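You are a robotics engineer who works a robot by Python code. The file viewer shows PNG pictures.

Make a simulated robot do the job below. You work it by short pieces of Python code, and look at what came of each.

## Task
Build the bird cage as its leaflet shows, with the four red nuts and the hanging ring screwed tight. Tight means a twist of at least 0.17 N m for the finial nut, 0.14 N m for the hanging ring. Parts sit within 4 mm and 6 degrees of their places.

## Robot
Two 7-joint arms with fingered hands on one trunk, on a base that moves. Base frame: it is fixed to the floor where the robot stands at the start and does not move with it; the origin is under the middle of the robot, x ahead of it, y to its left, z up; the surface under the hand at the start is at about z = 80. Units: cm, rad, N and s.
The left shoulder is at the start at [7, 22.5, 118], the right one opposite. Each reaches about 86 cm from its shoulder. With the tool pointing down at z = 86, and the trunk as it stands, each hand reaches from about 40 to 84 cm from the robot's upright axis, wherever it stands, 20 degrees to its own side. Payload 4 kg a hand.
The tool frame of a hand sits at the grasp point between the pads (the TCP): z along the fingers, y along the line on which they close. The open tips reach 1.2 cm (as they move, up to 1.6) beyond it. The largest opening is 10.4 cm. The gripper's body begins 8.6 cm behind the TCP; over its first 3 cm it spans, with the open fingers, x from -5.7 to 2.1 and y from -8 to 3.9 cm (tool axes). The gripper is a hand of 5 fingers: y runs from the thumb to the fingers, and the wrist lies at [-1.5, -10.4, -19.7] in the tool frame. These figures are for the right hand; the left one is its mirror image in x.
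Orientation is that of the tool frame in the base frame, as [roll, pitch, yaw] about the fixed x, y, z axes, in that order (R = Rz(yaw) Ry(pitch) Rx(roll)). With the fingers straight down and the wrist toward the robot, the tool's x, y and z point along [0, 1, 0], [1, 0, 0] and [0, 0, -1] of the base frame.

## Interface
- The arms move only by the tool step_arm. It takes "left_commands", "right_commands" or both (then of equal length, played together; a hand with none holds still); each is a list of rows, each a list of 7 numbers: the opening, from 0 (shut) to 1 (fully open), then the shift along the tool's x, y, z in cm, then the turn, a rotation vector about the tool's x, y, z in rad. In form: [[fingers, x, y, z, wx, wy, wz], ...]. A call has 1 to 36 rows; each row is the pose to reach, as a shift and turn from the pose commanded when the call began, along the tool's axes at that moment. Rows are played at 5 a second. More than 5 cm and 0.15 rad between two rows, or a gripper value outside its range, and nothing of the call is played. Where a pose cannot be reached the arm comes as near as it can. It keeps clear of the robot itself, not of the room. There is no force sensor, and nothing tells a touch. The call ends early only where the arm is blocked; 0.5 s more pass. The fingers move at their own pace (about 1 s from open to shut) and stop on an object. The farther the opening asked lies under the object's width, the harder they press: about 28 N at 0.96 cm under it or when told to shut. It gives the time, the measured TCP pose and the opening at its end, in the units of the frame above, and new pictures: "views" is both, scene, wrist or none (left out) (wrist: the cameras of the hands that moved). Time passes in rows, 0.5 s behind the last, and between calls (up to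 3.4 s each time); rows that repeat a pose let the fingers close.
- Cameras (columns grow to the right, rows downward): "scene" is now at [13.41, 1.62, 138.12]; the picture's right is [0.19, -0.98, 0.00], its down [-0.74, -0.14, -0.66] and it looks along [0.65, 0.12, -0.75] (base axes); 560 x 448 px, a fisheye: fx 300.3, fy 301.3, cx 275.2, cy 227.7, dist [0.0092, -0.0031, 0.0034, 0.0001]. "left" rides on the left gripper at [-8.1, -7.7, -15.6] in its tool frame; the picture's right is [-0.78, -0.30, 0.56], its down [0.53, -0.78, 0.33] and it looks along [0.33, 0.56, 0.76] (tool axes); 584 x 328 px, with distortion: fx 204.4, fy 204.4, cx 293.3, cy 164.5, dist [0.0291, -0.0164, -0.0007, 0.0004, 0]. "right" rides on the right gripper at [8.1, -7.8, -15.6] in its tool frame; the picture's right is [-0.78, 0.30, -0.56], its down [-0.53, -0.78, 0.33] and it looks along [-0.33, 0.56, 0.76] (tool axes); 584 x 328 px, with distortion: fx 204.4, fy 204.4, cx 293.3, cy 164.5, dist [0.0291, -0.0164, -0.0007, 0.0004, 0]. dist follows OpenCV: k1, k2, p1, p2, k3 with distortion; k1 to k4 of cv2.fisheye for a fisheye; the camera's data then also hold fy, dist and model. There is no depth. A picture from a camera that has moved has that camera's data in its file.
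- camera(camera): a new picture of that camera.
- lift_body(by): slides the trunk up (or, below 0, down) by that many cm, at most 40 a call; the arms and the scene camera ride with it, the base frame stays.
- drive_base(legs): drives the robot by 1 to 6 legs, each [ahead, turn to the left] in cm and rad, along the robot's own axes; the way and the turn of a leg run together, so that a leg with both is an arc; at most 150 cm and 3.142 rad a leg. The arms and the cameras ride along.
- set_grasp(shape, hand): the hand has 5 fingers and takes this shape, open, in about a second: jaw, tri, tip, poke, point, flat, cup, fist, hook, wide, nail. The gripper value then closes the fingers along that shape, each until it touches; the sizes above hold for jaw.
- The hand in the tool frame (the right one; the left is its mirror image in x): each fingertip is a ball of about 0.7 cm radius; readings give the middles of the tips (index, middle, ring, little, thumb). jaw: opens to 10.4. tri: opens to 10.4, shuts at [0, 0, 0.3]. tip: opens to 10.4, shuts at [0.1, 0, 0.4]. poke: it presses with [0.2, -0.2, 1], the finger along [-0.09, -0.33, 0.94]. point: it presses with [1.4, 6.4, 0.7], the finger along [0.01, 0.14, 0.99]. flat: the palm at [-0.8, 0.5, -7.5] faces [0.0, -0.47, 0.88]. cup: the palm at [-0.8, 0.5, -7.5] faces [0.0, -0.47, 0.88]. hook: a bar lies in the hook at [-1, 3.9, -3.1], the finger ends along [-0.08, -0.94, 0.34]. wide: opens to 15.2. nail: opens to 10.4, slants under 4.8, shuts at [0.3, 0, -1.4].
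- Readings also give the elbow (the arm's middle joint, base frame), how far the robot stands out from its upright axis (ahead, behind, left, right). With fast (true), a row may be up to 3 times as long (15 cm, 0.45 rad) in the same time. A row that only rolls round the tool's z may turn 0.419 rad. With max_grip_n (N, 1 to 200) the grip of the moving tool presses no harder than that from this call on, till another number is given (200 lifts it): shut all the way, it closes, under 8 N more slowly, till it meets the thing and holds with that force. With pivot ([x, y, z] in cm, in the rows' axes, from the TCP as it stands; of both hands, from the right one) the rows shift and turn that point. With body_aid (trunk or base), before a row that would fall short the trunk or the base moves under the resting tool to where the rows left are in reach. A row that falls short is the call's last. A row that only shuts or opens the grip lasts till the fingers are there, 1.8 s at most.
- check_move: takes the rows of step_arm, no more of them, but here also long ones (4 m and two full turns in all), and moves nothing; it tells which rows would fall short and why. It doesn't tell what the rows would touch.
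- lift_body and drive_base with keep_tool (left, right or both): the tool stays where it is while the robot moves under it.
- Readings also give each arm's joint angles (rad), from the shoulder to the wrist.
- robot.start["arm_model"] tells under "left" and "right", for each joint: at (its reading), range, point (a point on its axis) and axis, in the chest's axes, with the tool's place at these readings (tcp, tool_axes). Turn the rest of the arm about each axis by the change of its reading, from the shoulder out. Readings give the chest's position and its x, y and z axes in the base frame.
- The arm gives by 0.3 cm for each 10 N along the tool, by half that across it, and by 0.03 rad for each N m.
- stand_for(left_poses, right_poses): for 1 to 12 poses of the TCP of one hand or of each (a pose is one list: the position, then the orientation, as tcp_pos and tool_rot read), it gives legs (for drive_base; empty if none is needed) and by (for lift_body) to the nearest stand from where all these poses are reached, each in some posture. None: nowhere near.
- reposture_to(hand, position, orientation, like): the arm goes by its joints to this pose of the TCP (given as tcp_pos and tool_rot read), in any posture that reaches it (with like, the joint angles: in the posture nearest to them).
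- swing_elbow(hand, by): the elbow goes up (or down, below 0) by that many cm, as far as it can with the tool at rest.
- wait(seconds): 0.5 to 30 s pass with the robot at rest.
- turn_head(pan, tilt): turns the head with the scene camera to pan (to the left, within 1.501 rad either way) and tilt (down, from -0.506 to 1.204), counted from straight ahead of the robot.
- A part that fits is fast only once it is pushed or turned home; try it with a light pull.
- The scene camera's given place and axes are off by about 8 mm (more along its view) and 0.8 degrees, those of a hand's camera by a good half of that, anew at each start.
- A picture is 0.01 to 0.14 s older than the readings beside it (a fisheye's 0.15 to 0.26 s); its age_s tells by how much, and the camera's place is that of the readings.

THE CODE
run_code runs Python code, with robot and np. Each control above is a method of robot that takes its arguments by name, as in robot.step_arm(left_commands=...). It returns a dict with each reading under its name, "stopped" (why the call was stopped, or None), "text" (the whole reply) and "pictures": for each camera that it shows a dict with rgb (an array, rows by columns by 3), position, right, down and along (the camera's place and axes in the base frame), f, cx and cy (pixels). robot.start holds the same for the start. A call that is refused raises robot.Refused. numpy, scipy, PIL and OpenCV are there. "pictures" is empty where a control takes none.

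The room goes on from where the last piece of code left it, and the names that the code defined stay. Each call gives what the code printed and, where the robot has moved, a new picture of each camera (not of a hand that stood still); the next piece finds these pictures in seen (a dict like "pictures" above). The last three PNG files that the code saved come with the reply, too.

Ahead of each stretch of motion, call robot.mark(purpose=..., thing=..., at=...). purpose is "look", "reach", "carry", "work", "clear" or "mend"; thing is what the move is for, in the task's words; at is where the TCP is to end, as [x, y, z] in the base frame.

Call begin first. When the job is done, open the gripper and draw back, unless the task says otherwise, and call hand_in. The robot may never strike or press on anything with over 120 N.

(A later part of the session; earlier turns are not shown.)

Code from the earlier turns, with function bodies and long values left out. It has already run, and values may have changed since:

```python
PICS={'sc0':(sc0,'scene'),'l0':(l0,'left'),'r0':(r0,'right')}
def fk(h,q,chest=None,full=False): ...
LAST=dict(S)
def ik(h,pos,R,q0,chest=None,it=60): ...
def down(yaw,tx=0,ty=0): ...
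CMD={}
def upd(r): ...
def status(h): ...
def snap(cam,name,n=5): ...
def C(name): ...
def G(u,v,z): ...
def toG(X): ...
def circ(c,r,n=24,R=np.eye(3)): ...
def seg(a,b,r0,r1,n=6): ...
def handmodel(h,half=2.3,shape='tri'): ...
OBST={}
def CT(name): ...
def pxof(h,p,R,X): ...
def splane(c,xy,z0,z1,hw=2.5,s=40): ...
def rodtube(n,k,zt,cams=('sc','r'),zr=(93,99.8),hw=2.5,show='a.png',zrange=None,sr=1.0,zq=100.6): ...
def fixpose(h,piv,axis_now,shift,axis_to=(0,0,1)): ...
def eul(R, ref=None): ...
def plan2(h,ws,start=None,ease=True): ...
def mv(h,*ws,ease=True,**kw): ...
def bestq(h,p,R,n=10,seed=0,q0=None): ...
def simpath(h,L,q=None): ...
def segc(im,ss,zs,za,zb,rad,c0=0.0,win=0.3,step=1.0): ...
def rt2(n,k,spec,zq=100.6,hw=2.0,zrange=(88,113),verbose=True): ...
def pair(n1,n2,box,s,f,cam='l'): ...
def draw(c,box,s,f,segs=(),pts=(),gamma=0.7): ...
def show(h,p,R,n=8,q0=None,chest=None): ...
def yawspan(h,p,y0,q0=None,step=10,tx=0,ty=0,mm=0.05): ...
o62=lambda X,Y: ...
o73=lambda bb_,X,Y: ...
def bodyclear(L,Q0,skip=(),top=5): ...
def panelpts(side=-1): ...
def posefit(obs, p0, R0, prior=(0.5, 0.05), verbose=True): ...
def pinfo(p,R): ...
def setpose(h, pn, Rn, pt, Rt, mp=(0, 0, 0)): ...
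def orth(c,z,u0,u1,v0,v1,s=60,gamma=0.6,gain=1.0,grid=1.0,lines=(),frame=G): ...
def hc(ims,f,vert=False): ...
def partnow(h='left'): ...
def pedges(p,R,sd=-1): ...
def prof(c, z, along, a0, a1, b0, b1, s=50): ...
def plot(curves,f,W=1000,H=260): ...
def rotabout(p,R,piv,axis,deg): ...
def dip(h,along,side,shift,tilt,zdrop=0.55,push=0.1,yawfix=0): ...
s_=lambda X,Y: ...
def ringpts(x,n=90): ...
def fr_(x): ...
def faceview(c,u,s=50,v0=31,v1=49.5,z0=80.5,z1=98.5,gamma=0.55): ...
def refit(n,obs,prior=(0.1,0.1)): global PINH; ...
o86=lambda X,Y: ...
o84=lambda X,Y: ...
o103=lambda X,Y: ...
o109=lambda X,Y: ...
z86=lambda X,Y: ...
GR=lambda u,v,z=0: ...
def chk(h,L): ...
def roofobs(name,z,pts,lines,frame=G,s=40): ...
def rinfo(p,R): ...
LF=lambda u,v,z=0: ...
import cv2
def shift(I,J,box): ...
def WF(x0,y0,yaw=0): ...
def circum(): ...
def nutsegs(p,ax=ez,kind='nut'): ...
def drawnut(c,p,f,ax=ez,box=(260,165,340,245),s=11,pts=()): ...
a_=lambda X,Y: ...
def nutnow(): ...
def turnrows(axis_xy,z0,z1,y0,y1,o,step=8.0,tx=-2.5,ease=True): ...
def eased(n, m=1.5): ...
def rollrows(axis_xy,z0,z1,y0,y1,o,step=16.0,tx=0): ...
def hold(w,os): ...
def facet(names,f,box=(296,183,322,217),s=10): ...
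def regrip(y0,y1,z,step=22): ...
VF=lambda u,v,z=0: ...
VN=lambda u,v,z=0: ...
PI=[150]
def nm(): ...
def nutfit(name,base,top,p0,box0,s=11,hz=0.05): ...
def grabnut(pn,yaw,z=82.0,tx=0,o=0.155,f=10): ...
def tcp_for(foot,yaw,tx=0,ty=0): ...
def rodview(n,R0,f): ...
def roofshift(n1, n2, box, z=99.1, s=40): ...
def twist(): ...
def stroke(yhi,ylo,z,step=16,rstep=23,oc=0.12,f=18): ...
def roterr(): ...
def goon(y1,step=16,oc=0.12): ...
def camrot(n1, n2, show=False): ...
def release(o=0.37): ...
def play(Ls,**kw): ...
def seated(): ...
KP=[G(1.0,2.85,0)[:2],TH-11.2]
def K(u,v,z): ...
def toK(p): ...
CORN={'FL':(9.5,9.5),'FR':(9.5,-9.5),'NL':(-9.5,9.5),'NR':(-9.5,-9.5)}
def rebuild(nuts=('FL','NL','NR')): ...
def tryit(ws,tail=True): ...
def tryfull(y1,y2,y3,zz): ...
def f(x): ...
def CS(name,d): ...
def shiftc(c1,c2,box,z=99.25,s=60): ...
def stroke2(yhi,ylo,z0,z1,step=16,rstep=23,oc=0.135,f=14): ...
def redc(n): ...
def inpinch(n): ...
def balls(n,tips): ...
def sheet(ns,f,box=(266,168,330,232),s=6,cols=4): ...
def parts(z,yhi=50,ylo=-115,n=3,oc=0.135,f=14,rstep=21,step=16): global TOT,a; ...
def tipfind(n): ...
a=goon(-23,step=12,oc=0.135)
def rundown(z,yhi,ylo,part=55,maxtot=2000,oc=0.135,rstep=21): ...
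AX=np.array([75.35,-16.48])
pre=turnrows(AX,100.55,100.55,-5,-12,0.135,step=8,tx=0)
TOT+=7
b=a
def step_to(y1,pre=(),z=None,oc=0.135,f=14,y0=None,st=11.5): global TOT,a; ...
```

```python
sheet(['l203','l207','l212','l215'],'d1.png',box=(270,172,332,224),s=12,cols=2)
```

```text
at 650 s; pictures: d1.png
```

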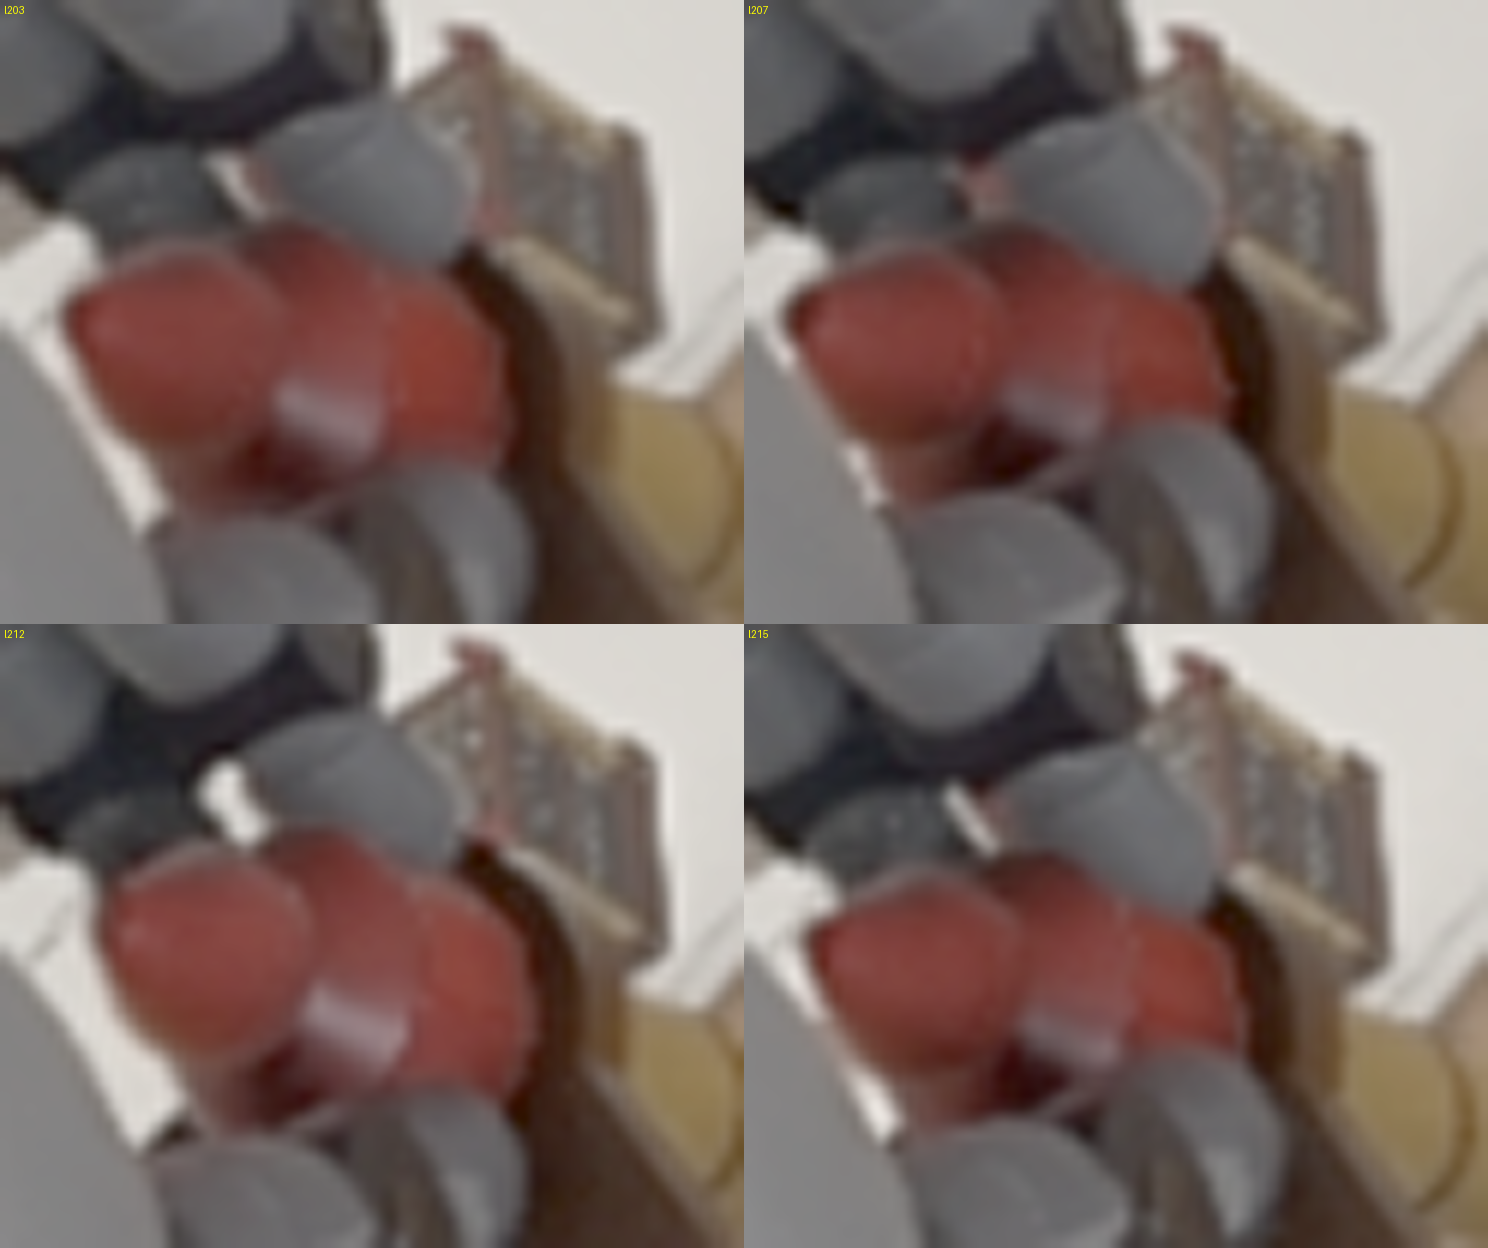

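```python
b=a
s_=step_to(-32)
if not s_: s_=step_to(-60)
if not s_: s_=step_to(-88)
if not s_: s_=step_to(-115)
sheet(['l%d'%i for i in range(215,PI[0]+1)],'d1.png',box=(270,172,332,224),s=8,cols=3)
```

```text
left t 651.1 cmd [ 75.27 -16.52 100.52 -32.     0.     0.     0.14] | err [-0.2  -0.15  0.12] rot [ 0.12 -0.03 -0.02] open 1.49 q [ 1.43  0.41 -1.69  1.41  0.93 -0.96  0.99] elb [58.05, 19.17, 126.35]
    l216 tot 1402.0 twist -0.02 -0.02 [[-1.05, 1.36, 0.37], [0.87, 1.57, 0.41], [-0.07, -1.57, 0.31]] [275.6 198.4]
left t 652.2 cmd [ 75.26 -16.48 100.52 -60.     0.     0.     0.14] | err [-0.19 -0.14 -0.04] rot [-0.32 -0.32 -0.55] open 1.17 q [ 1.41  0.45 -1.65  1.31  1.35 -0.74  0.17] elb [57.78, 20.43, 125.95]
    l217 tot 1430.0 twist 0.3 -0.55 [[-0.75, 0.89, 0.32], [0.91, 1.17, 0.45], [-0.22, -1.38, 0.35]] [273.4 200.7]
left t 654.5 cmd [ 75.27 -16.43 100.52 -88.     0.     0.     0.14] | err [-0.14  0.08  0.08] rot [ 0.22 -0.28  0.18] open 1.24 q [ 1.35  0.38 -1.5   1.06  1.8  -0.93 -0.71] elb [57.47, 18.07, 124.3]
    l218 tot 1458.0 twist 0.08 0.18 [[-0.92, 1.24, 0.47], [0.95, 1.29, 0.47], [-0.07, -1.64, 0.3]] [273.6 200.4]
left t 655.6 cmd [  75.3   -16.4   100.52 -115.      0.      0.      0.14] | err [-0.17  0.09  0.04] rot [ 0.14 -0.19 -0.04] open 1.33 q [ 1.34  0.18 -1.38  0.62  1.95 -1.31 -1.39] elb [57.03, 11.69, 123.98]
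    l219 tot 1485.0 twist 0.28 -0.04 [[-0.87, 0.95, 0.46], [0.91, 1.24, 0.28], [-0.26, -1.63, 0.23]] [275.3 202.2]
at 656 s; pictures: scene, left, d1.png
```

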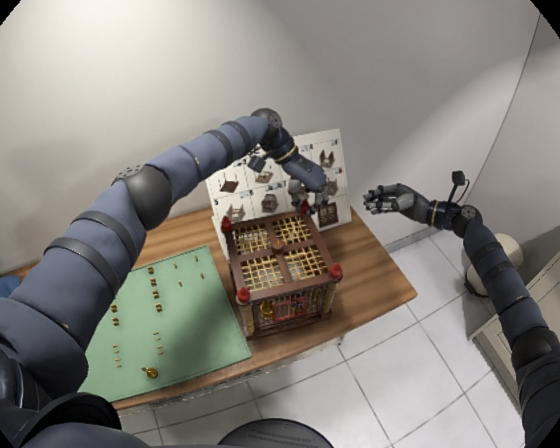

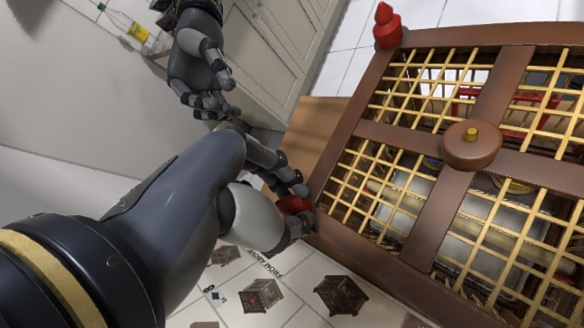

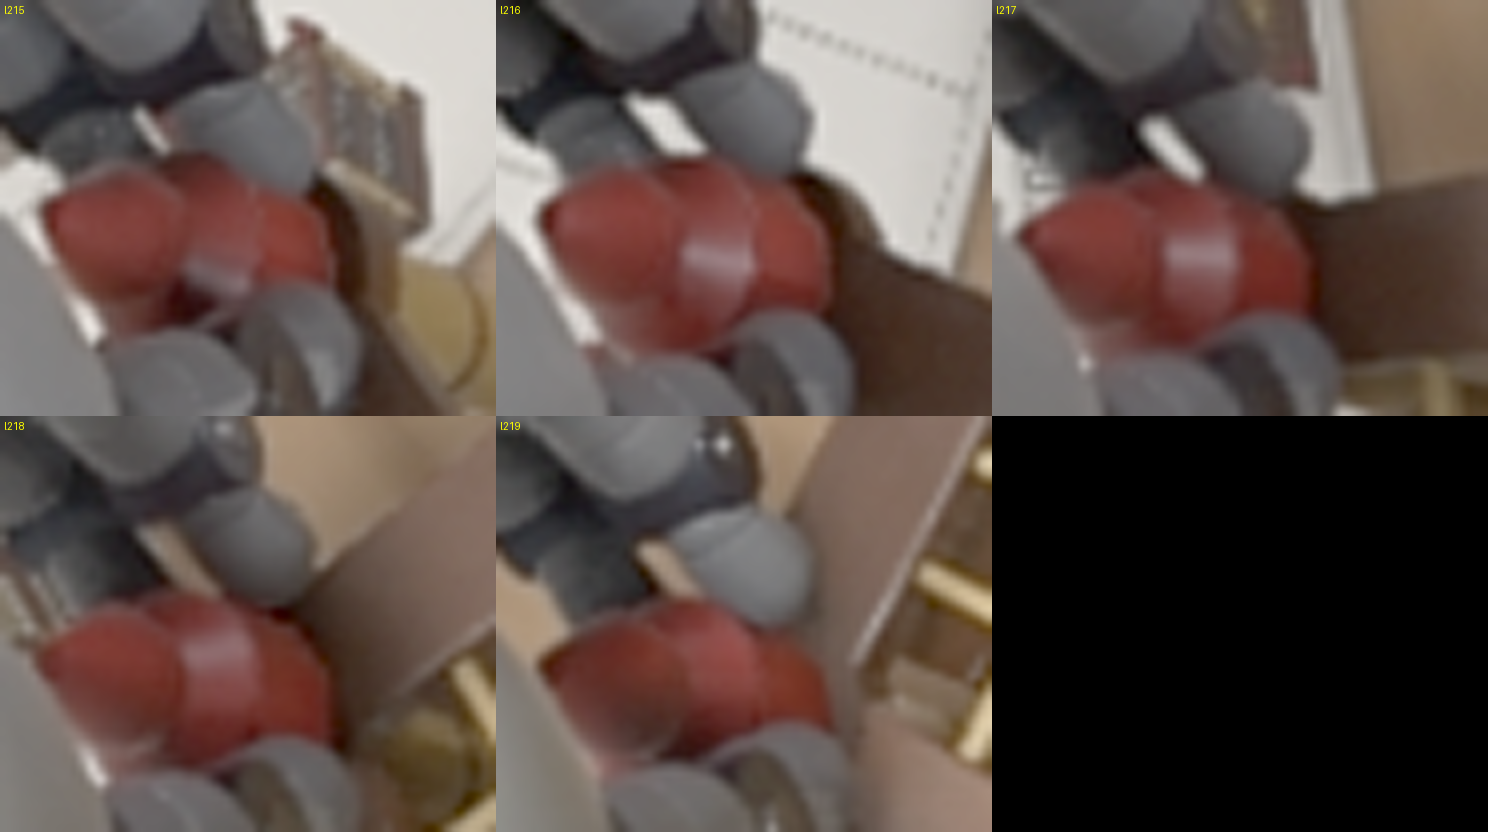

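```python
def roofreg(n1,n2,box=(-9,8,-8,7),s=20):
    u0,u1,v0,v1=box
    A=orth(C(n1),99.25,u0,u1,v0,v1,s).raw.mean(2).astype(np.float32); B=orth(C(n2),99.25,u0,u1,v0,v1,s).raw.mean(2).astype(np.float32)
    M=np.eye(2,3,dtype=np.float32)
    for sg in (8,3,1):
        cc,M=cv2.findTransformECC(cv2.GaussianBlur(A,(0,0),sg),cv2.GaussianBlur(B,(0,0),sg),M,cv2.MOTION_EUCLIDEAN,(3,200,1e-6))
    out={}
    for k,(u,v) in list(CORN.items())+[('c',(0,0))]:
        g=toG(K(u,v,0)); p=np.array([(v1-g[1])*s,(u1-g[0])*s,1]); q=M@p; out[k]=(G(u1-q[1]/s,v1-q[0]/s,0)-K(u,v,0))[:2].round(2).tolist()
    print(n1,n2,round(cc,2),'rot',round(-np.degrees(np.arctan2(M[1,0],M[0,0])),2),out)
for n in ('l199','l202','l206','l211','l214','l219'): roofreg('l198',n,box=(-6,7,-7,5))
hc([orth(C(n),99.25,-12,12,-12,14,22,0.7,1.2,2) for n in ('l198','l219')],'d1.png')
```

```text
l198 l199 0.98 rot -0.16 {'FL': [0.0, -0.0], 'FR': [-0.05, -0.01], 'NL': [-0.0, 0.05], 'NR': [-0.06, 0.04], 'c': [-0.03, 0.02]}
l198 l202 0.99 rot -0.11 {'FL': [-0.04, 0.06], 'FR': [-0.07, 0.05], 'NL': [-0.04, 0.1], 'NR': [-0.08, 0.09], 'c': [-0.06, 0.07]}
l198 l206 0.99 rot -0.02 {'FL': [-0.01, 0.18], 'FR': [-0.01, 0.18], 'NL': [-0.01, 0.18], 'NR': [-0.01, 0.18], 'c': [-0.01, 0.18]}
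l198 l211 0.97 rot 0.08 {'FL': [0.05, 0.08], 'FR': [0.07, 0.08], 'NL': [0.05, 0.05], 'NR': [0.08, 0.06], 'c': [0.06, 0.07]}
l198 l214 0.97 rot -0.25 {'FL': [-0.02, 0.05], 'FR': [-0.1, 0.04], 'NL': [-0.03, 0.13], 'NR': [-0.11, 0.12], 'c': [-0.06, 0.09]}
l198 l219 0.99 rot 1.62 {'FL': [-0.0, 0.33], 'FR': [0.53, 0.42], 'NL': [0.08, -0.19], 'NR': [0.61, -0.11], 'c': [0.3, 0.11]}
at 656 s; pictures: d1.png
```

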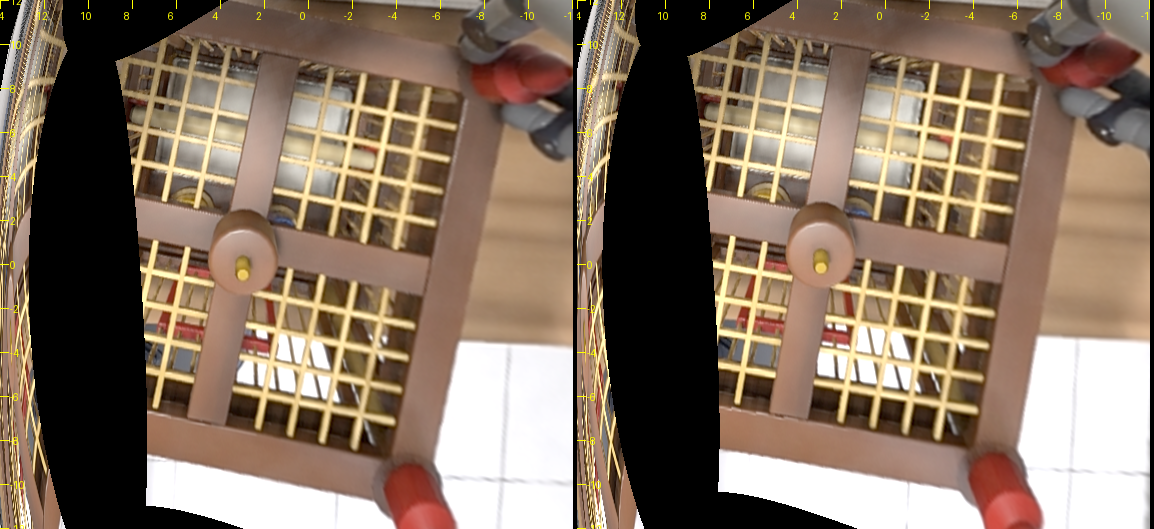

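```python
robot.mark(purpose='clear',thing='red nut',at=list(CMD['left'][:3].round(2)))
b=release(0.39)
roofreg('l198',b,box=(-6,7,-7,5))
sheet([a,b],'d1.png',box=(262,165,340,235),s=9,cols=2); print(tipfind(b))
for n in ['l141','l142','l143','l144','l145','l146','l147','l148','l149','l151','l152','l153','l154','l155','l169','l170','l172','l173','l174']:
    rd=PICS[n][0]['read']; T=np.array(rd['left_fingertips'])[[0,1,4]]; w=PICS[n][0]['cmd']['left']; print(n,w[[2,3,6]].round(2),rd['left_opening'],T.tolist())
```

```text
left t 656.6 cmd [  75.3   -16.4   100.52 -115.      0.      0.      0.39] | err [-0.17 -0.02 -0.21] rot [ 0.42 -0.26 -0.1 ] open 4.11 q [ 1.34  0.17 -1.38  0.62  1.94 -1.31 -1.39] elb [57.0, 11.54, 123.78]
l220 l219 pts 70 12 rot [-0.27 -0.05  0.03] tcp shift [-0.14  0.19  0.37] med res 0.08
torque 0.02 tips [[-0.91, 2.83, 0.41], [0.92, 2.6, 0.33], [2.47, -0.71, -5.54], [3.71, -0.78, -6.14], [-0.04, -2.76, 0.24]]
l198 l220 0.98 rot 1.7 {'FL': [-0.02, 0.41], 'FR': [0.54, 0.5], 'NL': [0.07, -0.15], 'NR': [0.63, -0.06], 'c': [0.31, 0.18]}
[274.38 202.47]
l141 [100.45 -85.     0.39] 4.17 [[-0.73, 2.71, 0.41], [0.93, 2.76, 0.37], [0.0, -2.78, 0.25]]
l142 [100.45 -85.     0.12] 2.06 [[-0.97, 1.58, 0.32], [0.93, 1.6, 0.31], [0.04, -1.67, 0.26]]
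l143 [ 100.45 -103.      0.12] 1.95 [[-0.97, 1.58, 0.32], [0.93, 1.6, 0.31], [-0.06, -1.49, 0.28]]
l144 [ 100.45 -121.      0.12] 1.88 [[-0.9, 1.55, 0.34], [0.93, 1.6, 0.31], [-0.04, -1.53, 0.31]]
l145 [ 100.45 -139.      0.12] 1.88 [[-0.9, 1.55, 0.34], [0.97, 1.56, 0.34], [-0.04, -1.53, 0.31]]
l146 [ 100.8  -139.      0.12] 1.79 [[-0.95, 1.51, 0.41], [0.92, 1.62, 0.43], [0.12, -1.45, 0.21]]
l147 [ 100.45 -180.      0.12] 1.78 [[-0.91, 1.62, 0.33], [0.92, 1.62, 0.43], [0.08, -1.54, 0.25]]
l148 [ 100.42 -162.      0.12] 1.77 [[-0.85, 1.41, 0.38], [0.8, 1.52, 0.33], [-0.1, -1.61, 0.22]]
l149 [ 100.42 -180.      0.12] 1.77 [[-0.85, 1.41, 0.38], [0.86, 1.57, 0.29], [-0.04, -1.36, 0.28]]
l151 [ 100.52 -164.      0.12] 1.81 [[-0.86, 1.72, 0.42], [0.97, 1.45, 0.31], [-0.04, -1.36, 0.28]]
l152 [ 100.52 -182.      0.12] 1.81 [[-0.86, 1.72, 0.42], [0.97, 1.45, 0.31], [0.05, -1.51, 0.16]]
l153 [100.52 -88.     0.12] 1.95 [[-0.87, 1.22, 0.27], [0.86, 1.59, 0.29], [-0.07, -1.44, 0.16]]
l154 [ 100.52 -164.      0.12] 1.75 [[-0.87, 1.22, 0.27], [1.03, 1.58, 0.27], [-0.51, -1.31, 0.25]]
l155 [ 100.52 -182.      0.12] 1.84 [[-0.77, 1.31, 0.34], [0.97, 1.64, 0.37], [-0.36, -1.37, 0.23]]
l169 [100.5  -75.     0.12] 1.43 [[-0.88, 1.25, 0.42], [0.95, 1.35, 0.48], [-0.15, -1.4, 0.22]]
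l170 [ 100.5  -165.      0.12] 1.58 [[-0.86, 1.21, 0.38], [0.95, 1.35, 0.48], [-0.64, -1.33, 0.28]]
l172 [ 100.5 -125.     0. ] 1.43 [[-0.83, 1.18, 0.38], [0.8, 1.57, 0.33], [0.04, -1.6, 0.39]]
l173 [ 100.5 -137.     0. ] 1.39 [[-0.91, 1.32, 0.38], [0.9, 1.39, 0.39], [-0.29, -1.65, 0.26]]
l174 [ 100.5 -151.     0. ] 1.41 [[-0.1, 1.4, 0.41], [1.18, 1.29, 0.35], [-0.42, -1.51, 0.21]]
at 657 s; pictures: scene, left, d1.png
```

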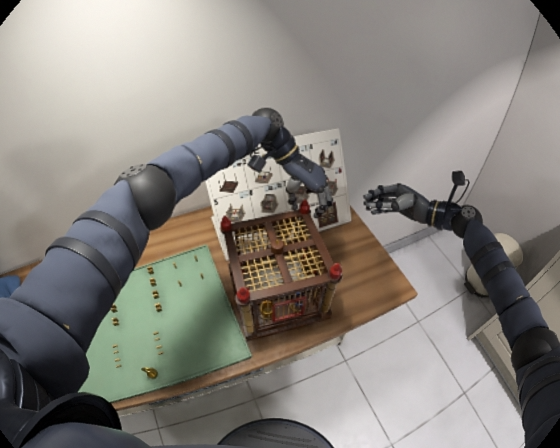

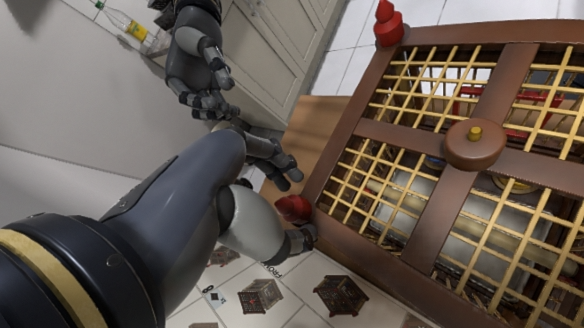

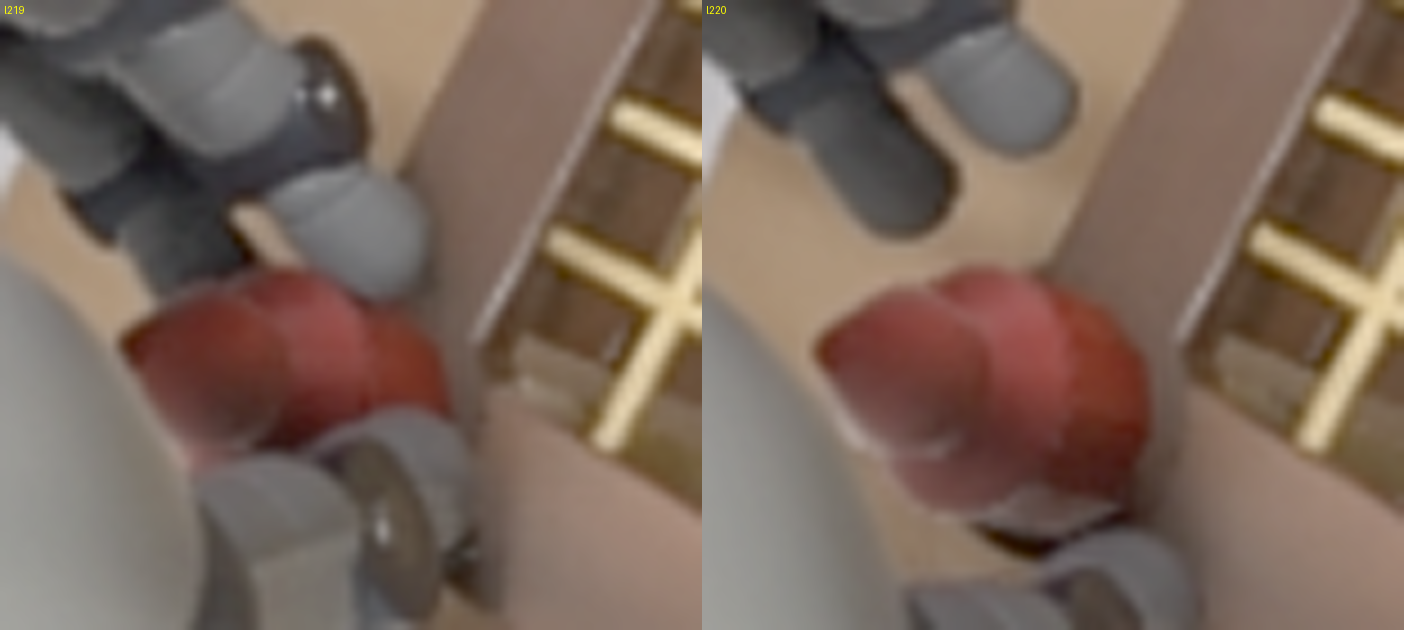

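```python
print(KP)
KP[0]=np.array([64.74,-8.44]) if not isinstance(KP[0],tuple) else (64.74,-8.44); KP[1]=9.95 if abs(KP[1])>1 else np.radians(9.95)
print(K(9.5,-9.5,0))
c=C(b); S=[]
for k,(u,v) in CORN.items(): S+=nutsegs(K(u,v,99.3))
S+=[(K(0,0,101.3),K(0,0,102.4),'cyan')]
Q=circ(K(0,0,101.35),1.3,30,np.eye(3)); S+=[(Q[i],Q[i+1],'lime') for i in range(0,28,2)]
draw(c,(260,0,520,250),5,'d1.png',S,[],gamma=0.7)
```

```text
[array([64.43, -8.59]), np.float64(8.293821372109605)]
[ 75.74 -16.16   0.  ]
at 657 s; pictures: d1.png
```

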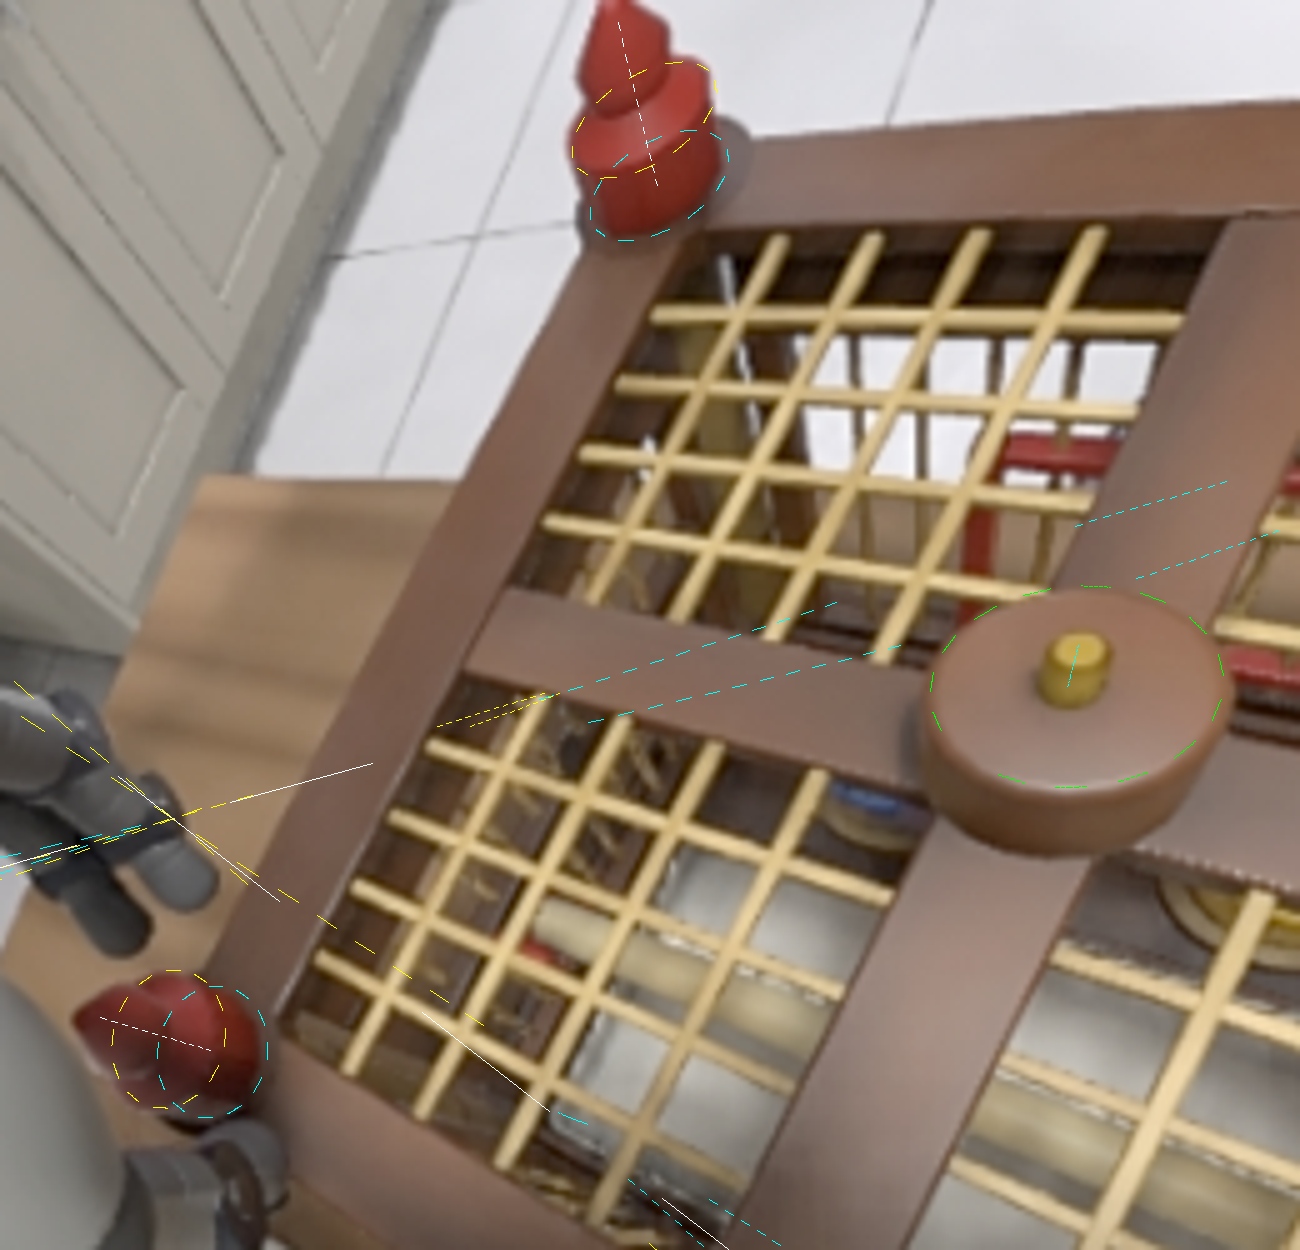

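```python
rebuild(nuts=('FL','NL','NR','FR'))
_hm0=handmodel
def handmodel(h,half=2.3,shape='tri'):
    if shape!='tip': return _hm0(h,half,shape)
    s=[]
    s+=seg((0,-half,.3),(0,-half-1.2,-2.2),.75,1.0,3)+seg((0,-half-1.2,-2.2),(0,-half*.6-3.6,-6),1.0,1.5,4)+seg((0,-half*.6-3.6,-6),(0,-6,-10),1.5,2,4)
    for x,xk in [(-.1,-1.2)]: s+=seg((x,half,.4),(x-.5,half*.8+1.8,-3.5),.7,.85,4)+seg((x-.5,half*.8+1.8,-3.5),(xk,2.5,-8),.85,1.1,4)
    for x in(0.9,2.8,4.6): s+=seg((x,3,-4.2),(x,2.5,-8),.9,1.1,3)+seg((x-.3,-.7,-5.3),(x,3,-4.2),.8,.9,3)
    for x in(-.5,1.8,4.1): s+=seg((x,2,-8.5),(x*.6+.6,-5.5,-12.5),1.6,2.4,6)
    s+=seg((1.5,-6.5,-14.3),(1.5,-10.4,-19.7),3.3,3.7,4)
    s+=seg((-1,-7.7,-16.5),(-8.1,-7.7,-16.8),.8,.8,6)+[np.array([-8.6,-8.4,-16.6,2.4])]
    s=np.array(s)
    if h=='right': s[:,0]*=-1
    return s
PB=np.array([-0.05,0,0.36])
def snugpose(k,yaw,ty,zb=100.28,o=0.39,ax=None,tx=0):
    u,v=CORN[k] if isinstance(k,str) else k; P=K(u,v,zb)
    if ax is not None: P[:2]=ax
    return np.r_[P-down(yaw,tx,ty)@PB,yaw,tx,ty,o]
OA=np.array([v[0] for v in OBST.values()]); OB_=np.array([v[1] for v in OBST.values()]); ORr=np.array([v[2] for v in OBST.values()]); ON=list(OBST)
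def mind(X,rad,skip=()):
    k=np.array([not any(n.startswith(s) for s in skip) for n in ON]); A,B,Rr=OA[k],OB_[k],ORr[k]; ab=B-A
    t=np.clip(((X[:,None]-A[None])*ab[None]).sum(2)/(ab*ab).sum(1)[None],0,1); d=np.linalg.norm(X[:,None]-A[None]-t[...,None]*ab[None],axis=2)-Rr[None]-rad[:,None]
    i,j=np.unravel_index(d.argmin(),d.shape); return d[i,j],np.array(ON)[k][j],i
hm=handmodel('left',2.7,'tip'); far=hm[hm[:,2]<-1.5]
q0=np.array(LAST['left_joint angles']); SH=fk('left',q0,None,True)[2][1]; print(SH)
MAP={}
for k in ('FR','NR','NL','FL'):
    for ty in (55,-45):
        row=[]
        for yaw in range(180,-180,-15):
            w=snugpose(k,yaw,ty); R=down(*w[3:6]); d,n,i=mind(far[:,:3]@R.T+w[:3],far[:,3],skip=('nut'+k,))
            best=None
            if d>0.3:
                for mg,q in bestq('left',w[:3],R,n=5):
                    pts=fk('left',q,None,True)[2]; arm=np.array(seg(pts[3],pts[5],4.8,3.4,10)); da=mind(arm[:,:3],arm[:,3])[0]
                    if da>1.5 and (best is None or mg>best[0]): best=(mg,q,np.linalg.norm(pts[5]-SH))
            MAP[k,ty,yaw]=best
            row.append('%d:%s'%(yaw,'c' if d<=0.3 else ('-' if best is None else '%.1f/%+.1f/%d'%(best[0],best[1][5],best[2]))))
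        print(k,ty,' '.join(row))
```

```text
[ 25.14  17.61 131.08]
FR 55 180:- 165:c 150:c 135:c 120:c 105:c 90:- 75:- 60:- 45:- 30:- 15:- 0:- -15:0.2/-1.7/61 -30:0.4/-1.6/56 -45:0.5/-1.5/52 -60:c -75:0.8/-1.1/46 -90:0.8/-0.8/45 -105:0.9/-0.5/46 -120:1.0/-0.4/49 -135:0.9/-0.9/52 -150:c -165:0.3/-1.5/61
FR -45 180:- 165:- 150:- 135:c 120:c 105:c 90:c 75:c 60:c 45:c 30:c 15:0.8/-1.0/46 0:0.9/-0.8/47 -15:1.0/-0.4/50 -30:1.0/-0.6/54 -45:0.8/-1.0/58 -60:0.4/-1.3/63 -75:- -90:- -105:- -120:- -135:- -150:- -165:-
NR 55 180:0.5/-1.4/50 165:0.3/-1.7/55 150:0.1/-1.9/59 135:- 120:c 105:- 90:- 75:- 60:- 45:- 30:- 15:- 0:- -15:0.0/-2.0/55 -30:0.1/-1.9/51 -45:0.1/-1.9/46 -60:0.2/-1.8/42 -75:0.4/-1.6/38 -90:0.4/-1.3/36 -105:0.4/-1.0/35 -120:0.4/-0.6/35 -135:0.5/-0.3/38 -150:c -165:0.8/-1.2/46
NR -45 180:- 165:- 150:- 135:- 120:- 105:- 90:0.0/-1.9/53 75:0.1/-1.8/48 60:0.2/-1.8/44 45:c 30:c 15:c 0:c -15:c -30:c -45:c -60:c -75:0.8/-1.1/52 -90:0.6/-1.4/56 -105:0.4/-1.6/60 -120:0.1/-1.9/64 -135:- -150:- -165:-
NL 55 180:0.4/-1.6/43 165:0.3/-1.7/46 150:0.1/-1.9/49 135:- 120:c 105:- 90:- 75:- 60:- 45:0.0/-2.0/52 30:c 15:0.1/-1.9/46 0:0.1/-1.9/42 -15:0.1/-1.9/38 -30:0.1/-1.9/34 -45:0.2/-1.7/30 -60:0.1/-1.7/26 -75:0.0/-1.4/24 -90:- -105:0.0/-0.7/24 -120:0.1/-0.3/27 -135:0.2/+0.1/30 -150:0.4/+0.5/34 -165:0.6/-1.4/39
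NL -45 180:0.1/-1.9/54 165:0.1/-1.9/52 150:0.1/-1.9/50 135:0.1/-1.9/47 120:0.2/-1.8/44 105:0.2/-1.8/40 90:0.2/-1.8/36 75:0.2/-1.7/32 60:0.2/-1.5/28 45:0.1/-1.4/25 30:- 15:- 0:0.1/-0.8/25 -15:0.2/-0.5/28 -30:0.3/-0.3/32 -45:c -60:c -75:c -90:c -105:c -120:c -135:c -150:c -165:0.1/-1.9/55
FL 55 180:0.0/-1.9/60 165:- 150:- 135:c 120:c 105:c 90:c 75:- 60:- 45:- 30:c 15:0.1/-1.9/55 0:0.2/-1.8/51 -15:0.2/-1.8/46 -30:0.3/-1.7/42 -45:0.4/-1.6/38 -60:c -75:0.4/-0.9/35 -90:0.5/-0.5/36 -105:0.6/-0.2/39 -120:0.7/-0.5/43 -135:0.8/+0.6/47 -150:0.5/-1.5/51 -165:0.3/-1.7/56
FL -45 180:c 165:c 150:c 135:c 120:c 105:0.2/-1.8/48 90:0.3/-1.7/44 75:0.3/-1.6/40 60:0.5/-1.5/37 45:0.4/-1.3/35 30:0.4/-1.1/36 15:0.5/-0.8/37 0:0.6/-0.5/40 -15:0.8/-0.2/44 -30:1.0/-0.9/49 -45:0.9/-1.1/53 -60:0.6/-1.4/58 -75:0.4/-1.6/61 -90:- -105:- -120:- -135:c -150:c -165:c
at 657 s; pictures: none, as the robot has not moved
```

```python
TY=48
AX=K(9.5,-9.5,0)[:2]+[0.1,0.08]
def clr2(L,half=2.7,skip=(),q=None):
    hm=handmodel('left',half,'tip'); q=np.array(LAST['left_joint angles']) if q is None else q; worst=(9,); mgs=9; j6=[]; emax=0; ws=99
    for i,w in enumerate(L):
        R=down(*w[3:6]); q,e,er,mg=ik('left',w[:3],R,q,it=11); mgs=min(mgs,mg); j6.append(q[5]); emax=max(emax,e)
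        pts=fk('left',q,None,True)[2]; arm=np.array(seg(pts[3],pts[5],4.8,3.4,10)); ws=min(ws,np.linalg.norm(pts[5]-pts[1])); h_=hm[hm[:,2]<-1.0]
        d,n,j=mind(np.r_[h_[:,:3]@R.T+w[:3],arm[:,:3]],np.r_[h_[:,3],arm[:,3]],skip)
        if d<worst[0]: worst=(round(d,2),n,i,'arm' if j>=len(h_) else h_[j,:3].round(1))
    print('worst',worst,'margin',round(mgs,2),'ikerr',round(emax,2),'j6',np.round([min(j6),max(j6)],2),'wrist-sh',round(ws),'q',q.round(2)); return q
w0=snugpose('FR',-72,TY,ax=AX); print(w0)
L0=plan2('left',[dict(d=[0.15,0.1,1.8],n=1.5),dict(p=w0[:3]+[0,0,3.4],yaw=-100,ty=18)])
q=clr2(L0)
L1=plan2('left',[dict(p=w0[:3]+[0,0,2.6],yaw=-78,ty=42,o=0.45),dict(p=w0[:3],yaw=-72,ty=TY,o=0.42,n=3)],start=np.r_[L0[-1][:6],1.0])
q=clr2(L1,q=q)
L2=[snugpose('FR',y,TY,ax=AX,o=0.12) for y in np.arange(-78,-133,-6)]
q=clr2(L2,1.7,q=q)
chk('left',L0+L1+L2)
```

```text
[ 75.62 -16.15 100.56 -72.     0.    48.     0.39]
worst (np.float64(1.78), np.str_('nutFR'), 0, array([ 0. , -3.9, -2.2])) margin 0.59 ikerr 0.0 j6 [-1.32 -0.9 ] wrist-sh 53 q [ 1.3   0.48 -1.37  1.3   1.53 -0.9  -0.83]
worst (np.float64(1.75), np.str_('roof_3'), 7, array([ 0. , -3.9, -2.2])) margin 0.82 ikerr 0.0 j6 [-1.07 -0.79] wrist-sh 47 q [ 1.1   0.41 -1.45  1.61  0.19 -1.07  0.22]
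worst (np.float64(1.19), np.str_('nutFR'), 0, array([ 0. , -2.9, -2.2])) margin 0.04 ikerr 0.0 j6 [-0.97  0.49] wrist-sh 46 q [ 1.77  0.37 -2.53  1.34  0.76  0.49 -0.1 ]
every row is in reach
left fingertips at the last pose, as now bent (base frame): [[73.5, -17.8, 99.6], [74.4, -18.6, 100.9], [74.3, -13.8, 106.1], [74.5, -14.0, 107.4], [77.6, -14.0, 100.3]]
at 657 s; pictures: scene
```

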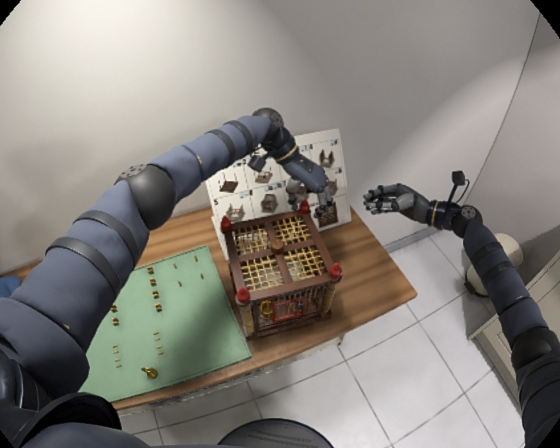

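```python
w0=snugpose('FR',-45,TY,ax=AX)
L0=plan2('left',[dict(d=[0.15,0.1,1.8],n=1.5),dict(p=w0[:3]+[0,0,3.6],yaw=-85,ty=18)])
q=clr2(L0)
L1=plan2('left',[dict(p=w0[:3]+[0,0,2.6],yaw=-52,ty=43,o=0.45),dict(p=w0[:3],yaw=-45,ty=TY,o=0.42,n=3)],start=np.r_[L0[-1][:6],1.0])
q=clr2(L1,q=q)
L2=[snugpose('FR',y,TY,ax=AX,o=0.12) for y in np.arange(-51,-100,-6)]
q=clr2(L2,1.7,q=q,skip=('nutFR',))
chk('left',L0+L1+L2); print(len(L0),len(L1))
```

```text
worst (np.float64(1.75), np.str_('nutFR'), 0, array([ 0. , -3.9, -2.2])) margin 0.59 ikerr 0.0 j6 [-1.32 -0.85] wrist-sh 51 q [ 1.33  0.49 -1.44  1.4   1.27 -0.85 -0.35]
worst (np.float64(1.26), np.str_('nutNR'), 8, array([ -8.6,  -8.4, -16.6])) margin 0.54 ikerr 0.0 j6 [-1.46 -0.88] wrist-sh 49 q [ 1.22  0.18 -1.58  1.38  0.22 -1.46  0.59]
worst (np.float64(-0.16), np.str_('nutNR'), 1, array([ -8.6,  -8.4, -16.6])) margin 0.62 ikerr 0.0 j6 [-1.39 -0.51] wrist-sh 46 q [ 1.27  0.59 -1.66  1.62  0.51 -0.51 -0.11]
every row is in reach
left fingertips at the last pose, as now bent (base frame): [[74.8, -18.8, 99.6], [76.0, -18.9, 100.9], [73.3, -15.0, 106.0], [73.5, -15.0, 107.4], [76.2, -13.3, 100.3]]
7 9
at 657 s; pictures: scene
```

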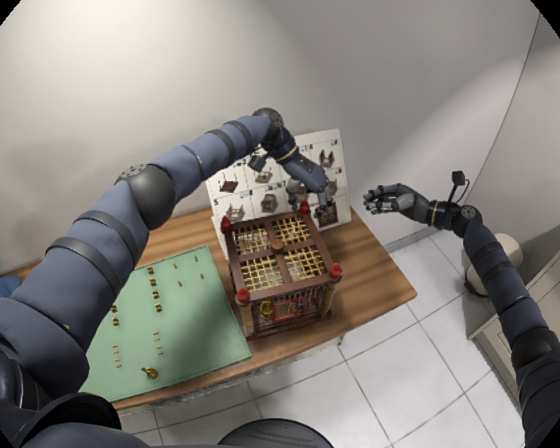

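```python
TY=43
w0=snugpose('FR',-50,TY,ax=AX)
L0=plan2('left',[dict(d=[0.15,0.15,1.8],n=1.5),dict(p=w0[:3]+[0,0,3.6],yaw=-85,ty=18)])
q=clr2(L0)
L1=plan2('left',[dict(p=w0[:3]+[0,0,2.6],yaw=-56,ty=39,o=0.45),dict(p=w0[:3],yaw=-50,ty=TY,o=0.42,n=3)],start=np.r_[L0[-1][:6],1.0])
q=clr2(L1,q=q)
L2=[snugpose('FR',y,TY,ax=AX,o=0.12) for y in np.arange(-56,-100,-6)]
q=clr2(L2,1.7,q=q,skip=('nutFR',))
robot.mark(purpose='reach',thing='red nut',at=list(w0[:3].round(2)))
play({'left':L0})
upd(robot.set_grasp(shape='tip',hand='left')); CMD['left'][6]=1.0
print(LAST['left_fingertips'],LAST['left_opening']); status('left')
```

```text
worst (np.float64(1.78), np.str_('nutFR'), 0, array([ 0. , -3.9, -2.2])) margin 0.59 ikerr 0.0 j6 [-1.32 -0.85] wrist-sh 51 q [ 1.33  0.49 -1.44  1.4   1.27 -0.85 -0.35]
worst (np.float64(1.48), np.str_('nutNR'), 8, array([ -8.6,  -8.4, -16.6])) margin 0.65 ikerr 0.0 j6 [-1.36 -0.87] wrist-sh 48 q [ 1.21  0.25 -1.54  1.45  0.28 -1.36  0.54]
worst (np.float64(1.26), np.str_('nutNR'), 0, array([ -8.6,  -8.4, -16.6])) margin 0.7 ikerr 0.0 j6 [-1.28 -0.54] wrist-sh 47 q [ 1.28  0.58 -1.63  1.59  0.71 -0.54 -0.23]
left t 659.0 cmd [ 75.68 -16.21 104.18 -85.     0.    18.     0.39] | err [ 0.03  0.14 -0.04] rot [ 0.08  0.13 -0.16] open 4.11 q [ 1.45  0.5  -1.63  1.41  1.37 -0.74 -0.31] elb [57.85, 22.06, 127.54]
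[[-0.09, 5.85, 0.22], [0.93, -0.32, -4.48], [2.47, -0.71, -5.54], [3.71, -0.78, -6.14], [0.03, -5.84, 0.18]] 9.75
left t 659.9 cmd [ 75.68 -16.21 104.18 -85.     0.    18.     1.  ] | err [ 0.03  0.14 -0.04] rot [ 0.07  0.24 -0.16] open 9.75 q [ 1.45  0.5  -1.63  1.41  1.37 -0.74 -0.31] elb [57.85, 22.06, 127.54]
at 660 s; pictures: scene, left
```

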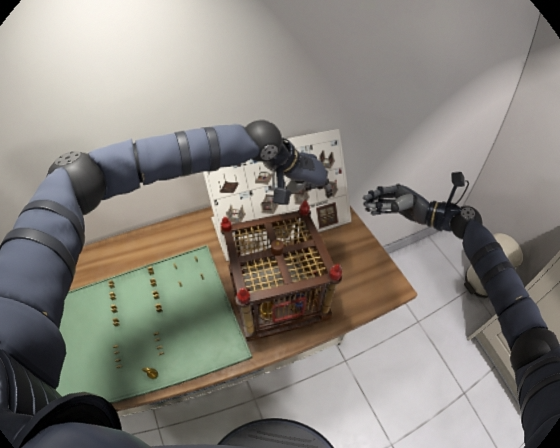

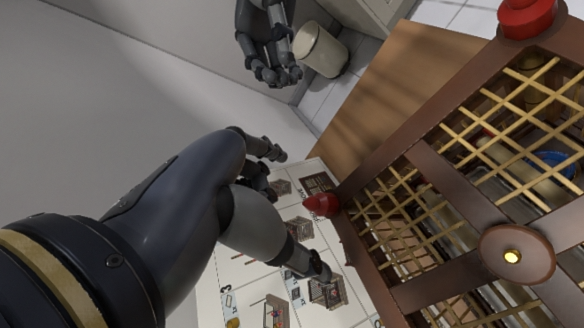

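```python
play({'left':L1})
a='l'+nm(); snap('left',a); print(a,LAST['left_fingertips'])
def look(n,k,f='d1.png',tips=None):
    rd=PICS[n][0]['read']; T=np.array(rd['left_fingertips'])[[0,4]]; c=CT(n); w=PICS[n][0]['cmd']['left']
    P=w[:3]+down(*w[3:6])@PB
    draw(c,(255,160,345,245),10,f,balls(n,T)+nutsegs(np.r_[P[:2],99.3]),[],gamma=0.55)
look(a,'FR')
```

```text
left t 662.6 cmd [ 75.68 -16.21 100.58 -50.    -0.    43.     0.42] | err [-0.05 -0.04 -0.06] rot [ 0.22 -0.23 -0.21] open 4.03 q [ 1.37  0.24 -1.78  1.46  0.41 -1.3   0.71] elb [57.17, 13.49, 124.41]
l221 [[-0.01, 2.62, 0.42], [0.87, -0.38, -4.81], [2.54, -0.67, -5.62], [3.65, -0.88, -6.22], [0.01, -2.84, 0.32]]
at 663 s; pictures: scene, left, d1.png
```

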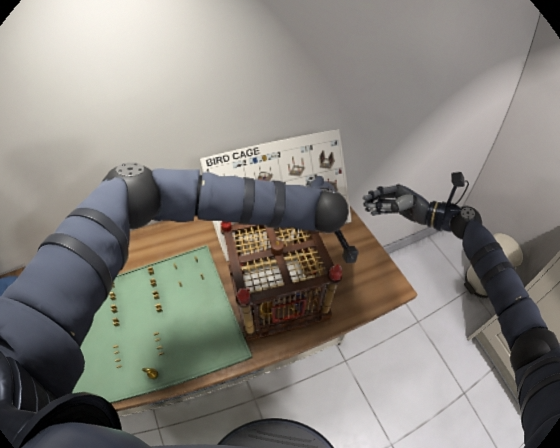

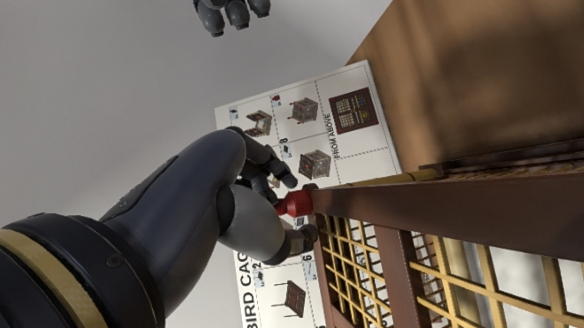

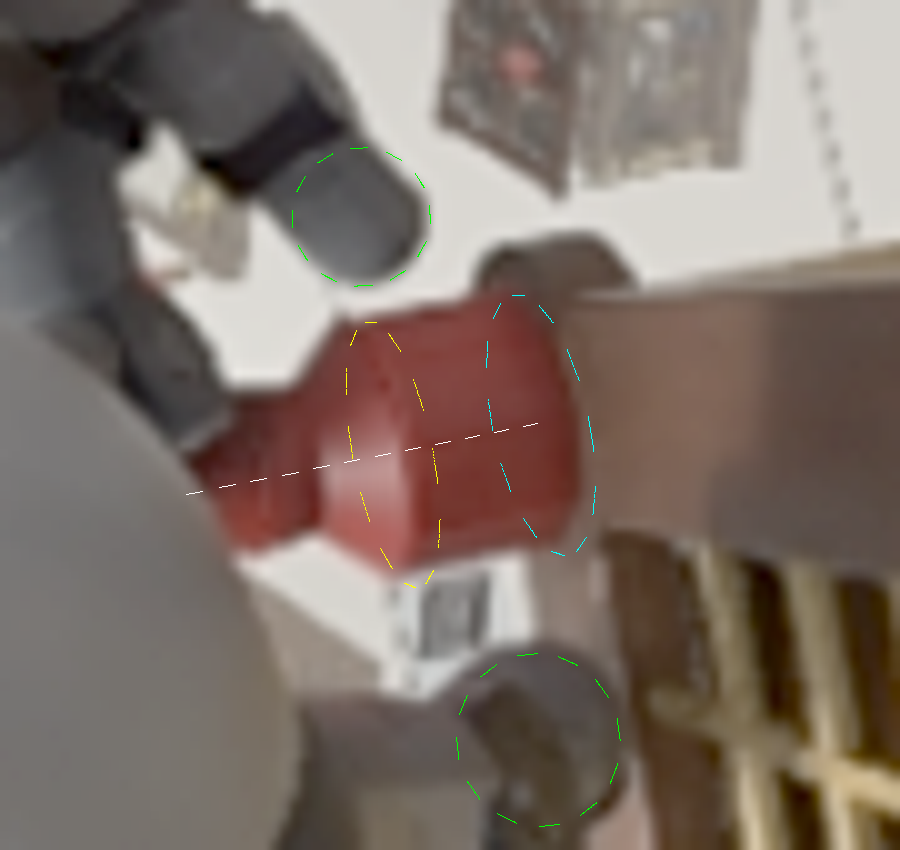

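```python
robot.mark(purpose='work',thing='red nut',at=list(w0[:3].round(2)))
def snug(k,y0,y1,oc=0.12,f=16,close=False,st=6.5,ty=None,zb=100.28):
    global a
    ty=CMD['left'][5] if ty is None else ty; n=int(np.ceil(abs(y1-y0)/st))
    L=hold(CMD['left'],[oc]) if close else []
    L+=[snugpose(k,y0+(y1-y0)*(i+1)/n,ty,ax=AX,o=oc,zb=zb) for i in range(n)]
    play({'left':np.array(L)},**({'max_grip_n':f} if close else {})); a='l'+nm(); snap('left',a); T=np.array(LAST['left_fingertips'])[[0,4]]; print('   ',a,T.tolist(),'gap',np.linalg.norm(T[0]-T[1]).round(2),'roterr',roterr()); return a
a0=a
snug('FR',-50,-68,close=True)
sheet([a0,a],'d1.png',box=(266,170,336,240),s=10,cols=2)
```

```text
left t 664.5 cmd [ 75.64 -16.15 100.58 -68.     0.    43.     0.12] | err [-0.12 -0.16  0.01] rot [ 0.08 -0.12 -0.09] open 1.36 q [ 1.4   0.38 -1.82  1.58  0.38 -1.02  0.57] elb [57.57, 18.31, 125.51]
    l222 [[-0.11, 1.3, 0.37], [-0.16, -1.44, 0.16]] gap 2.75 roterr -0.09
at 664 s; pictures: scene, left, d1.png
```

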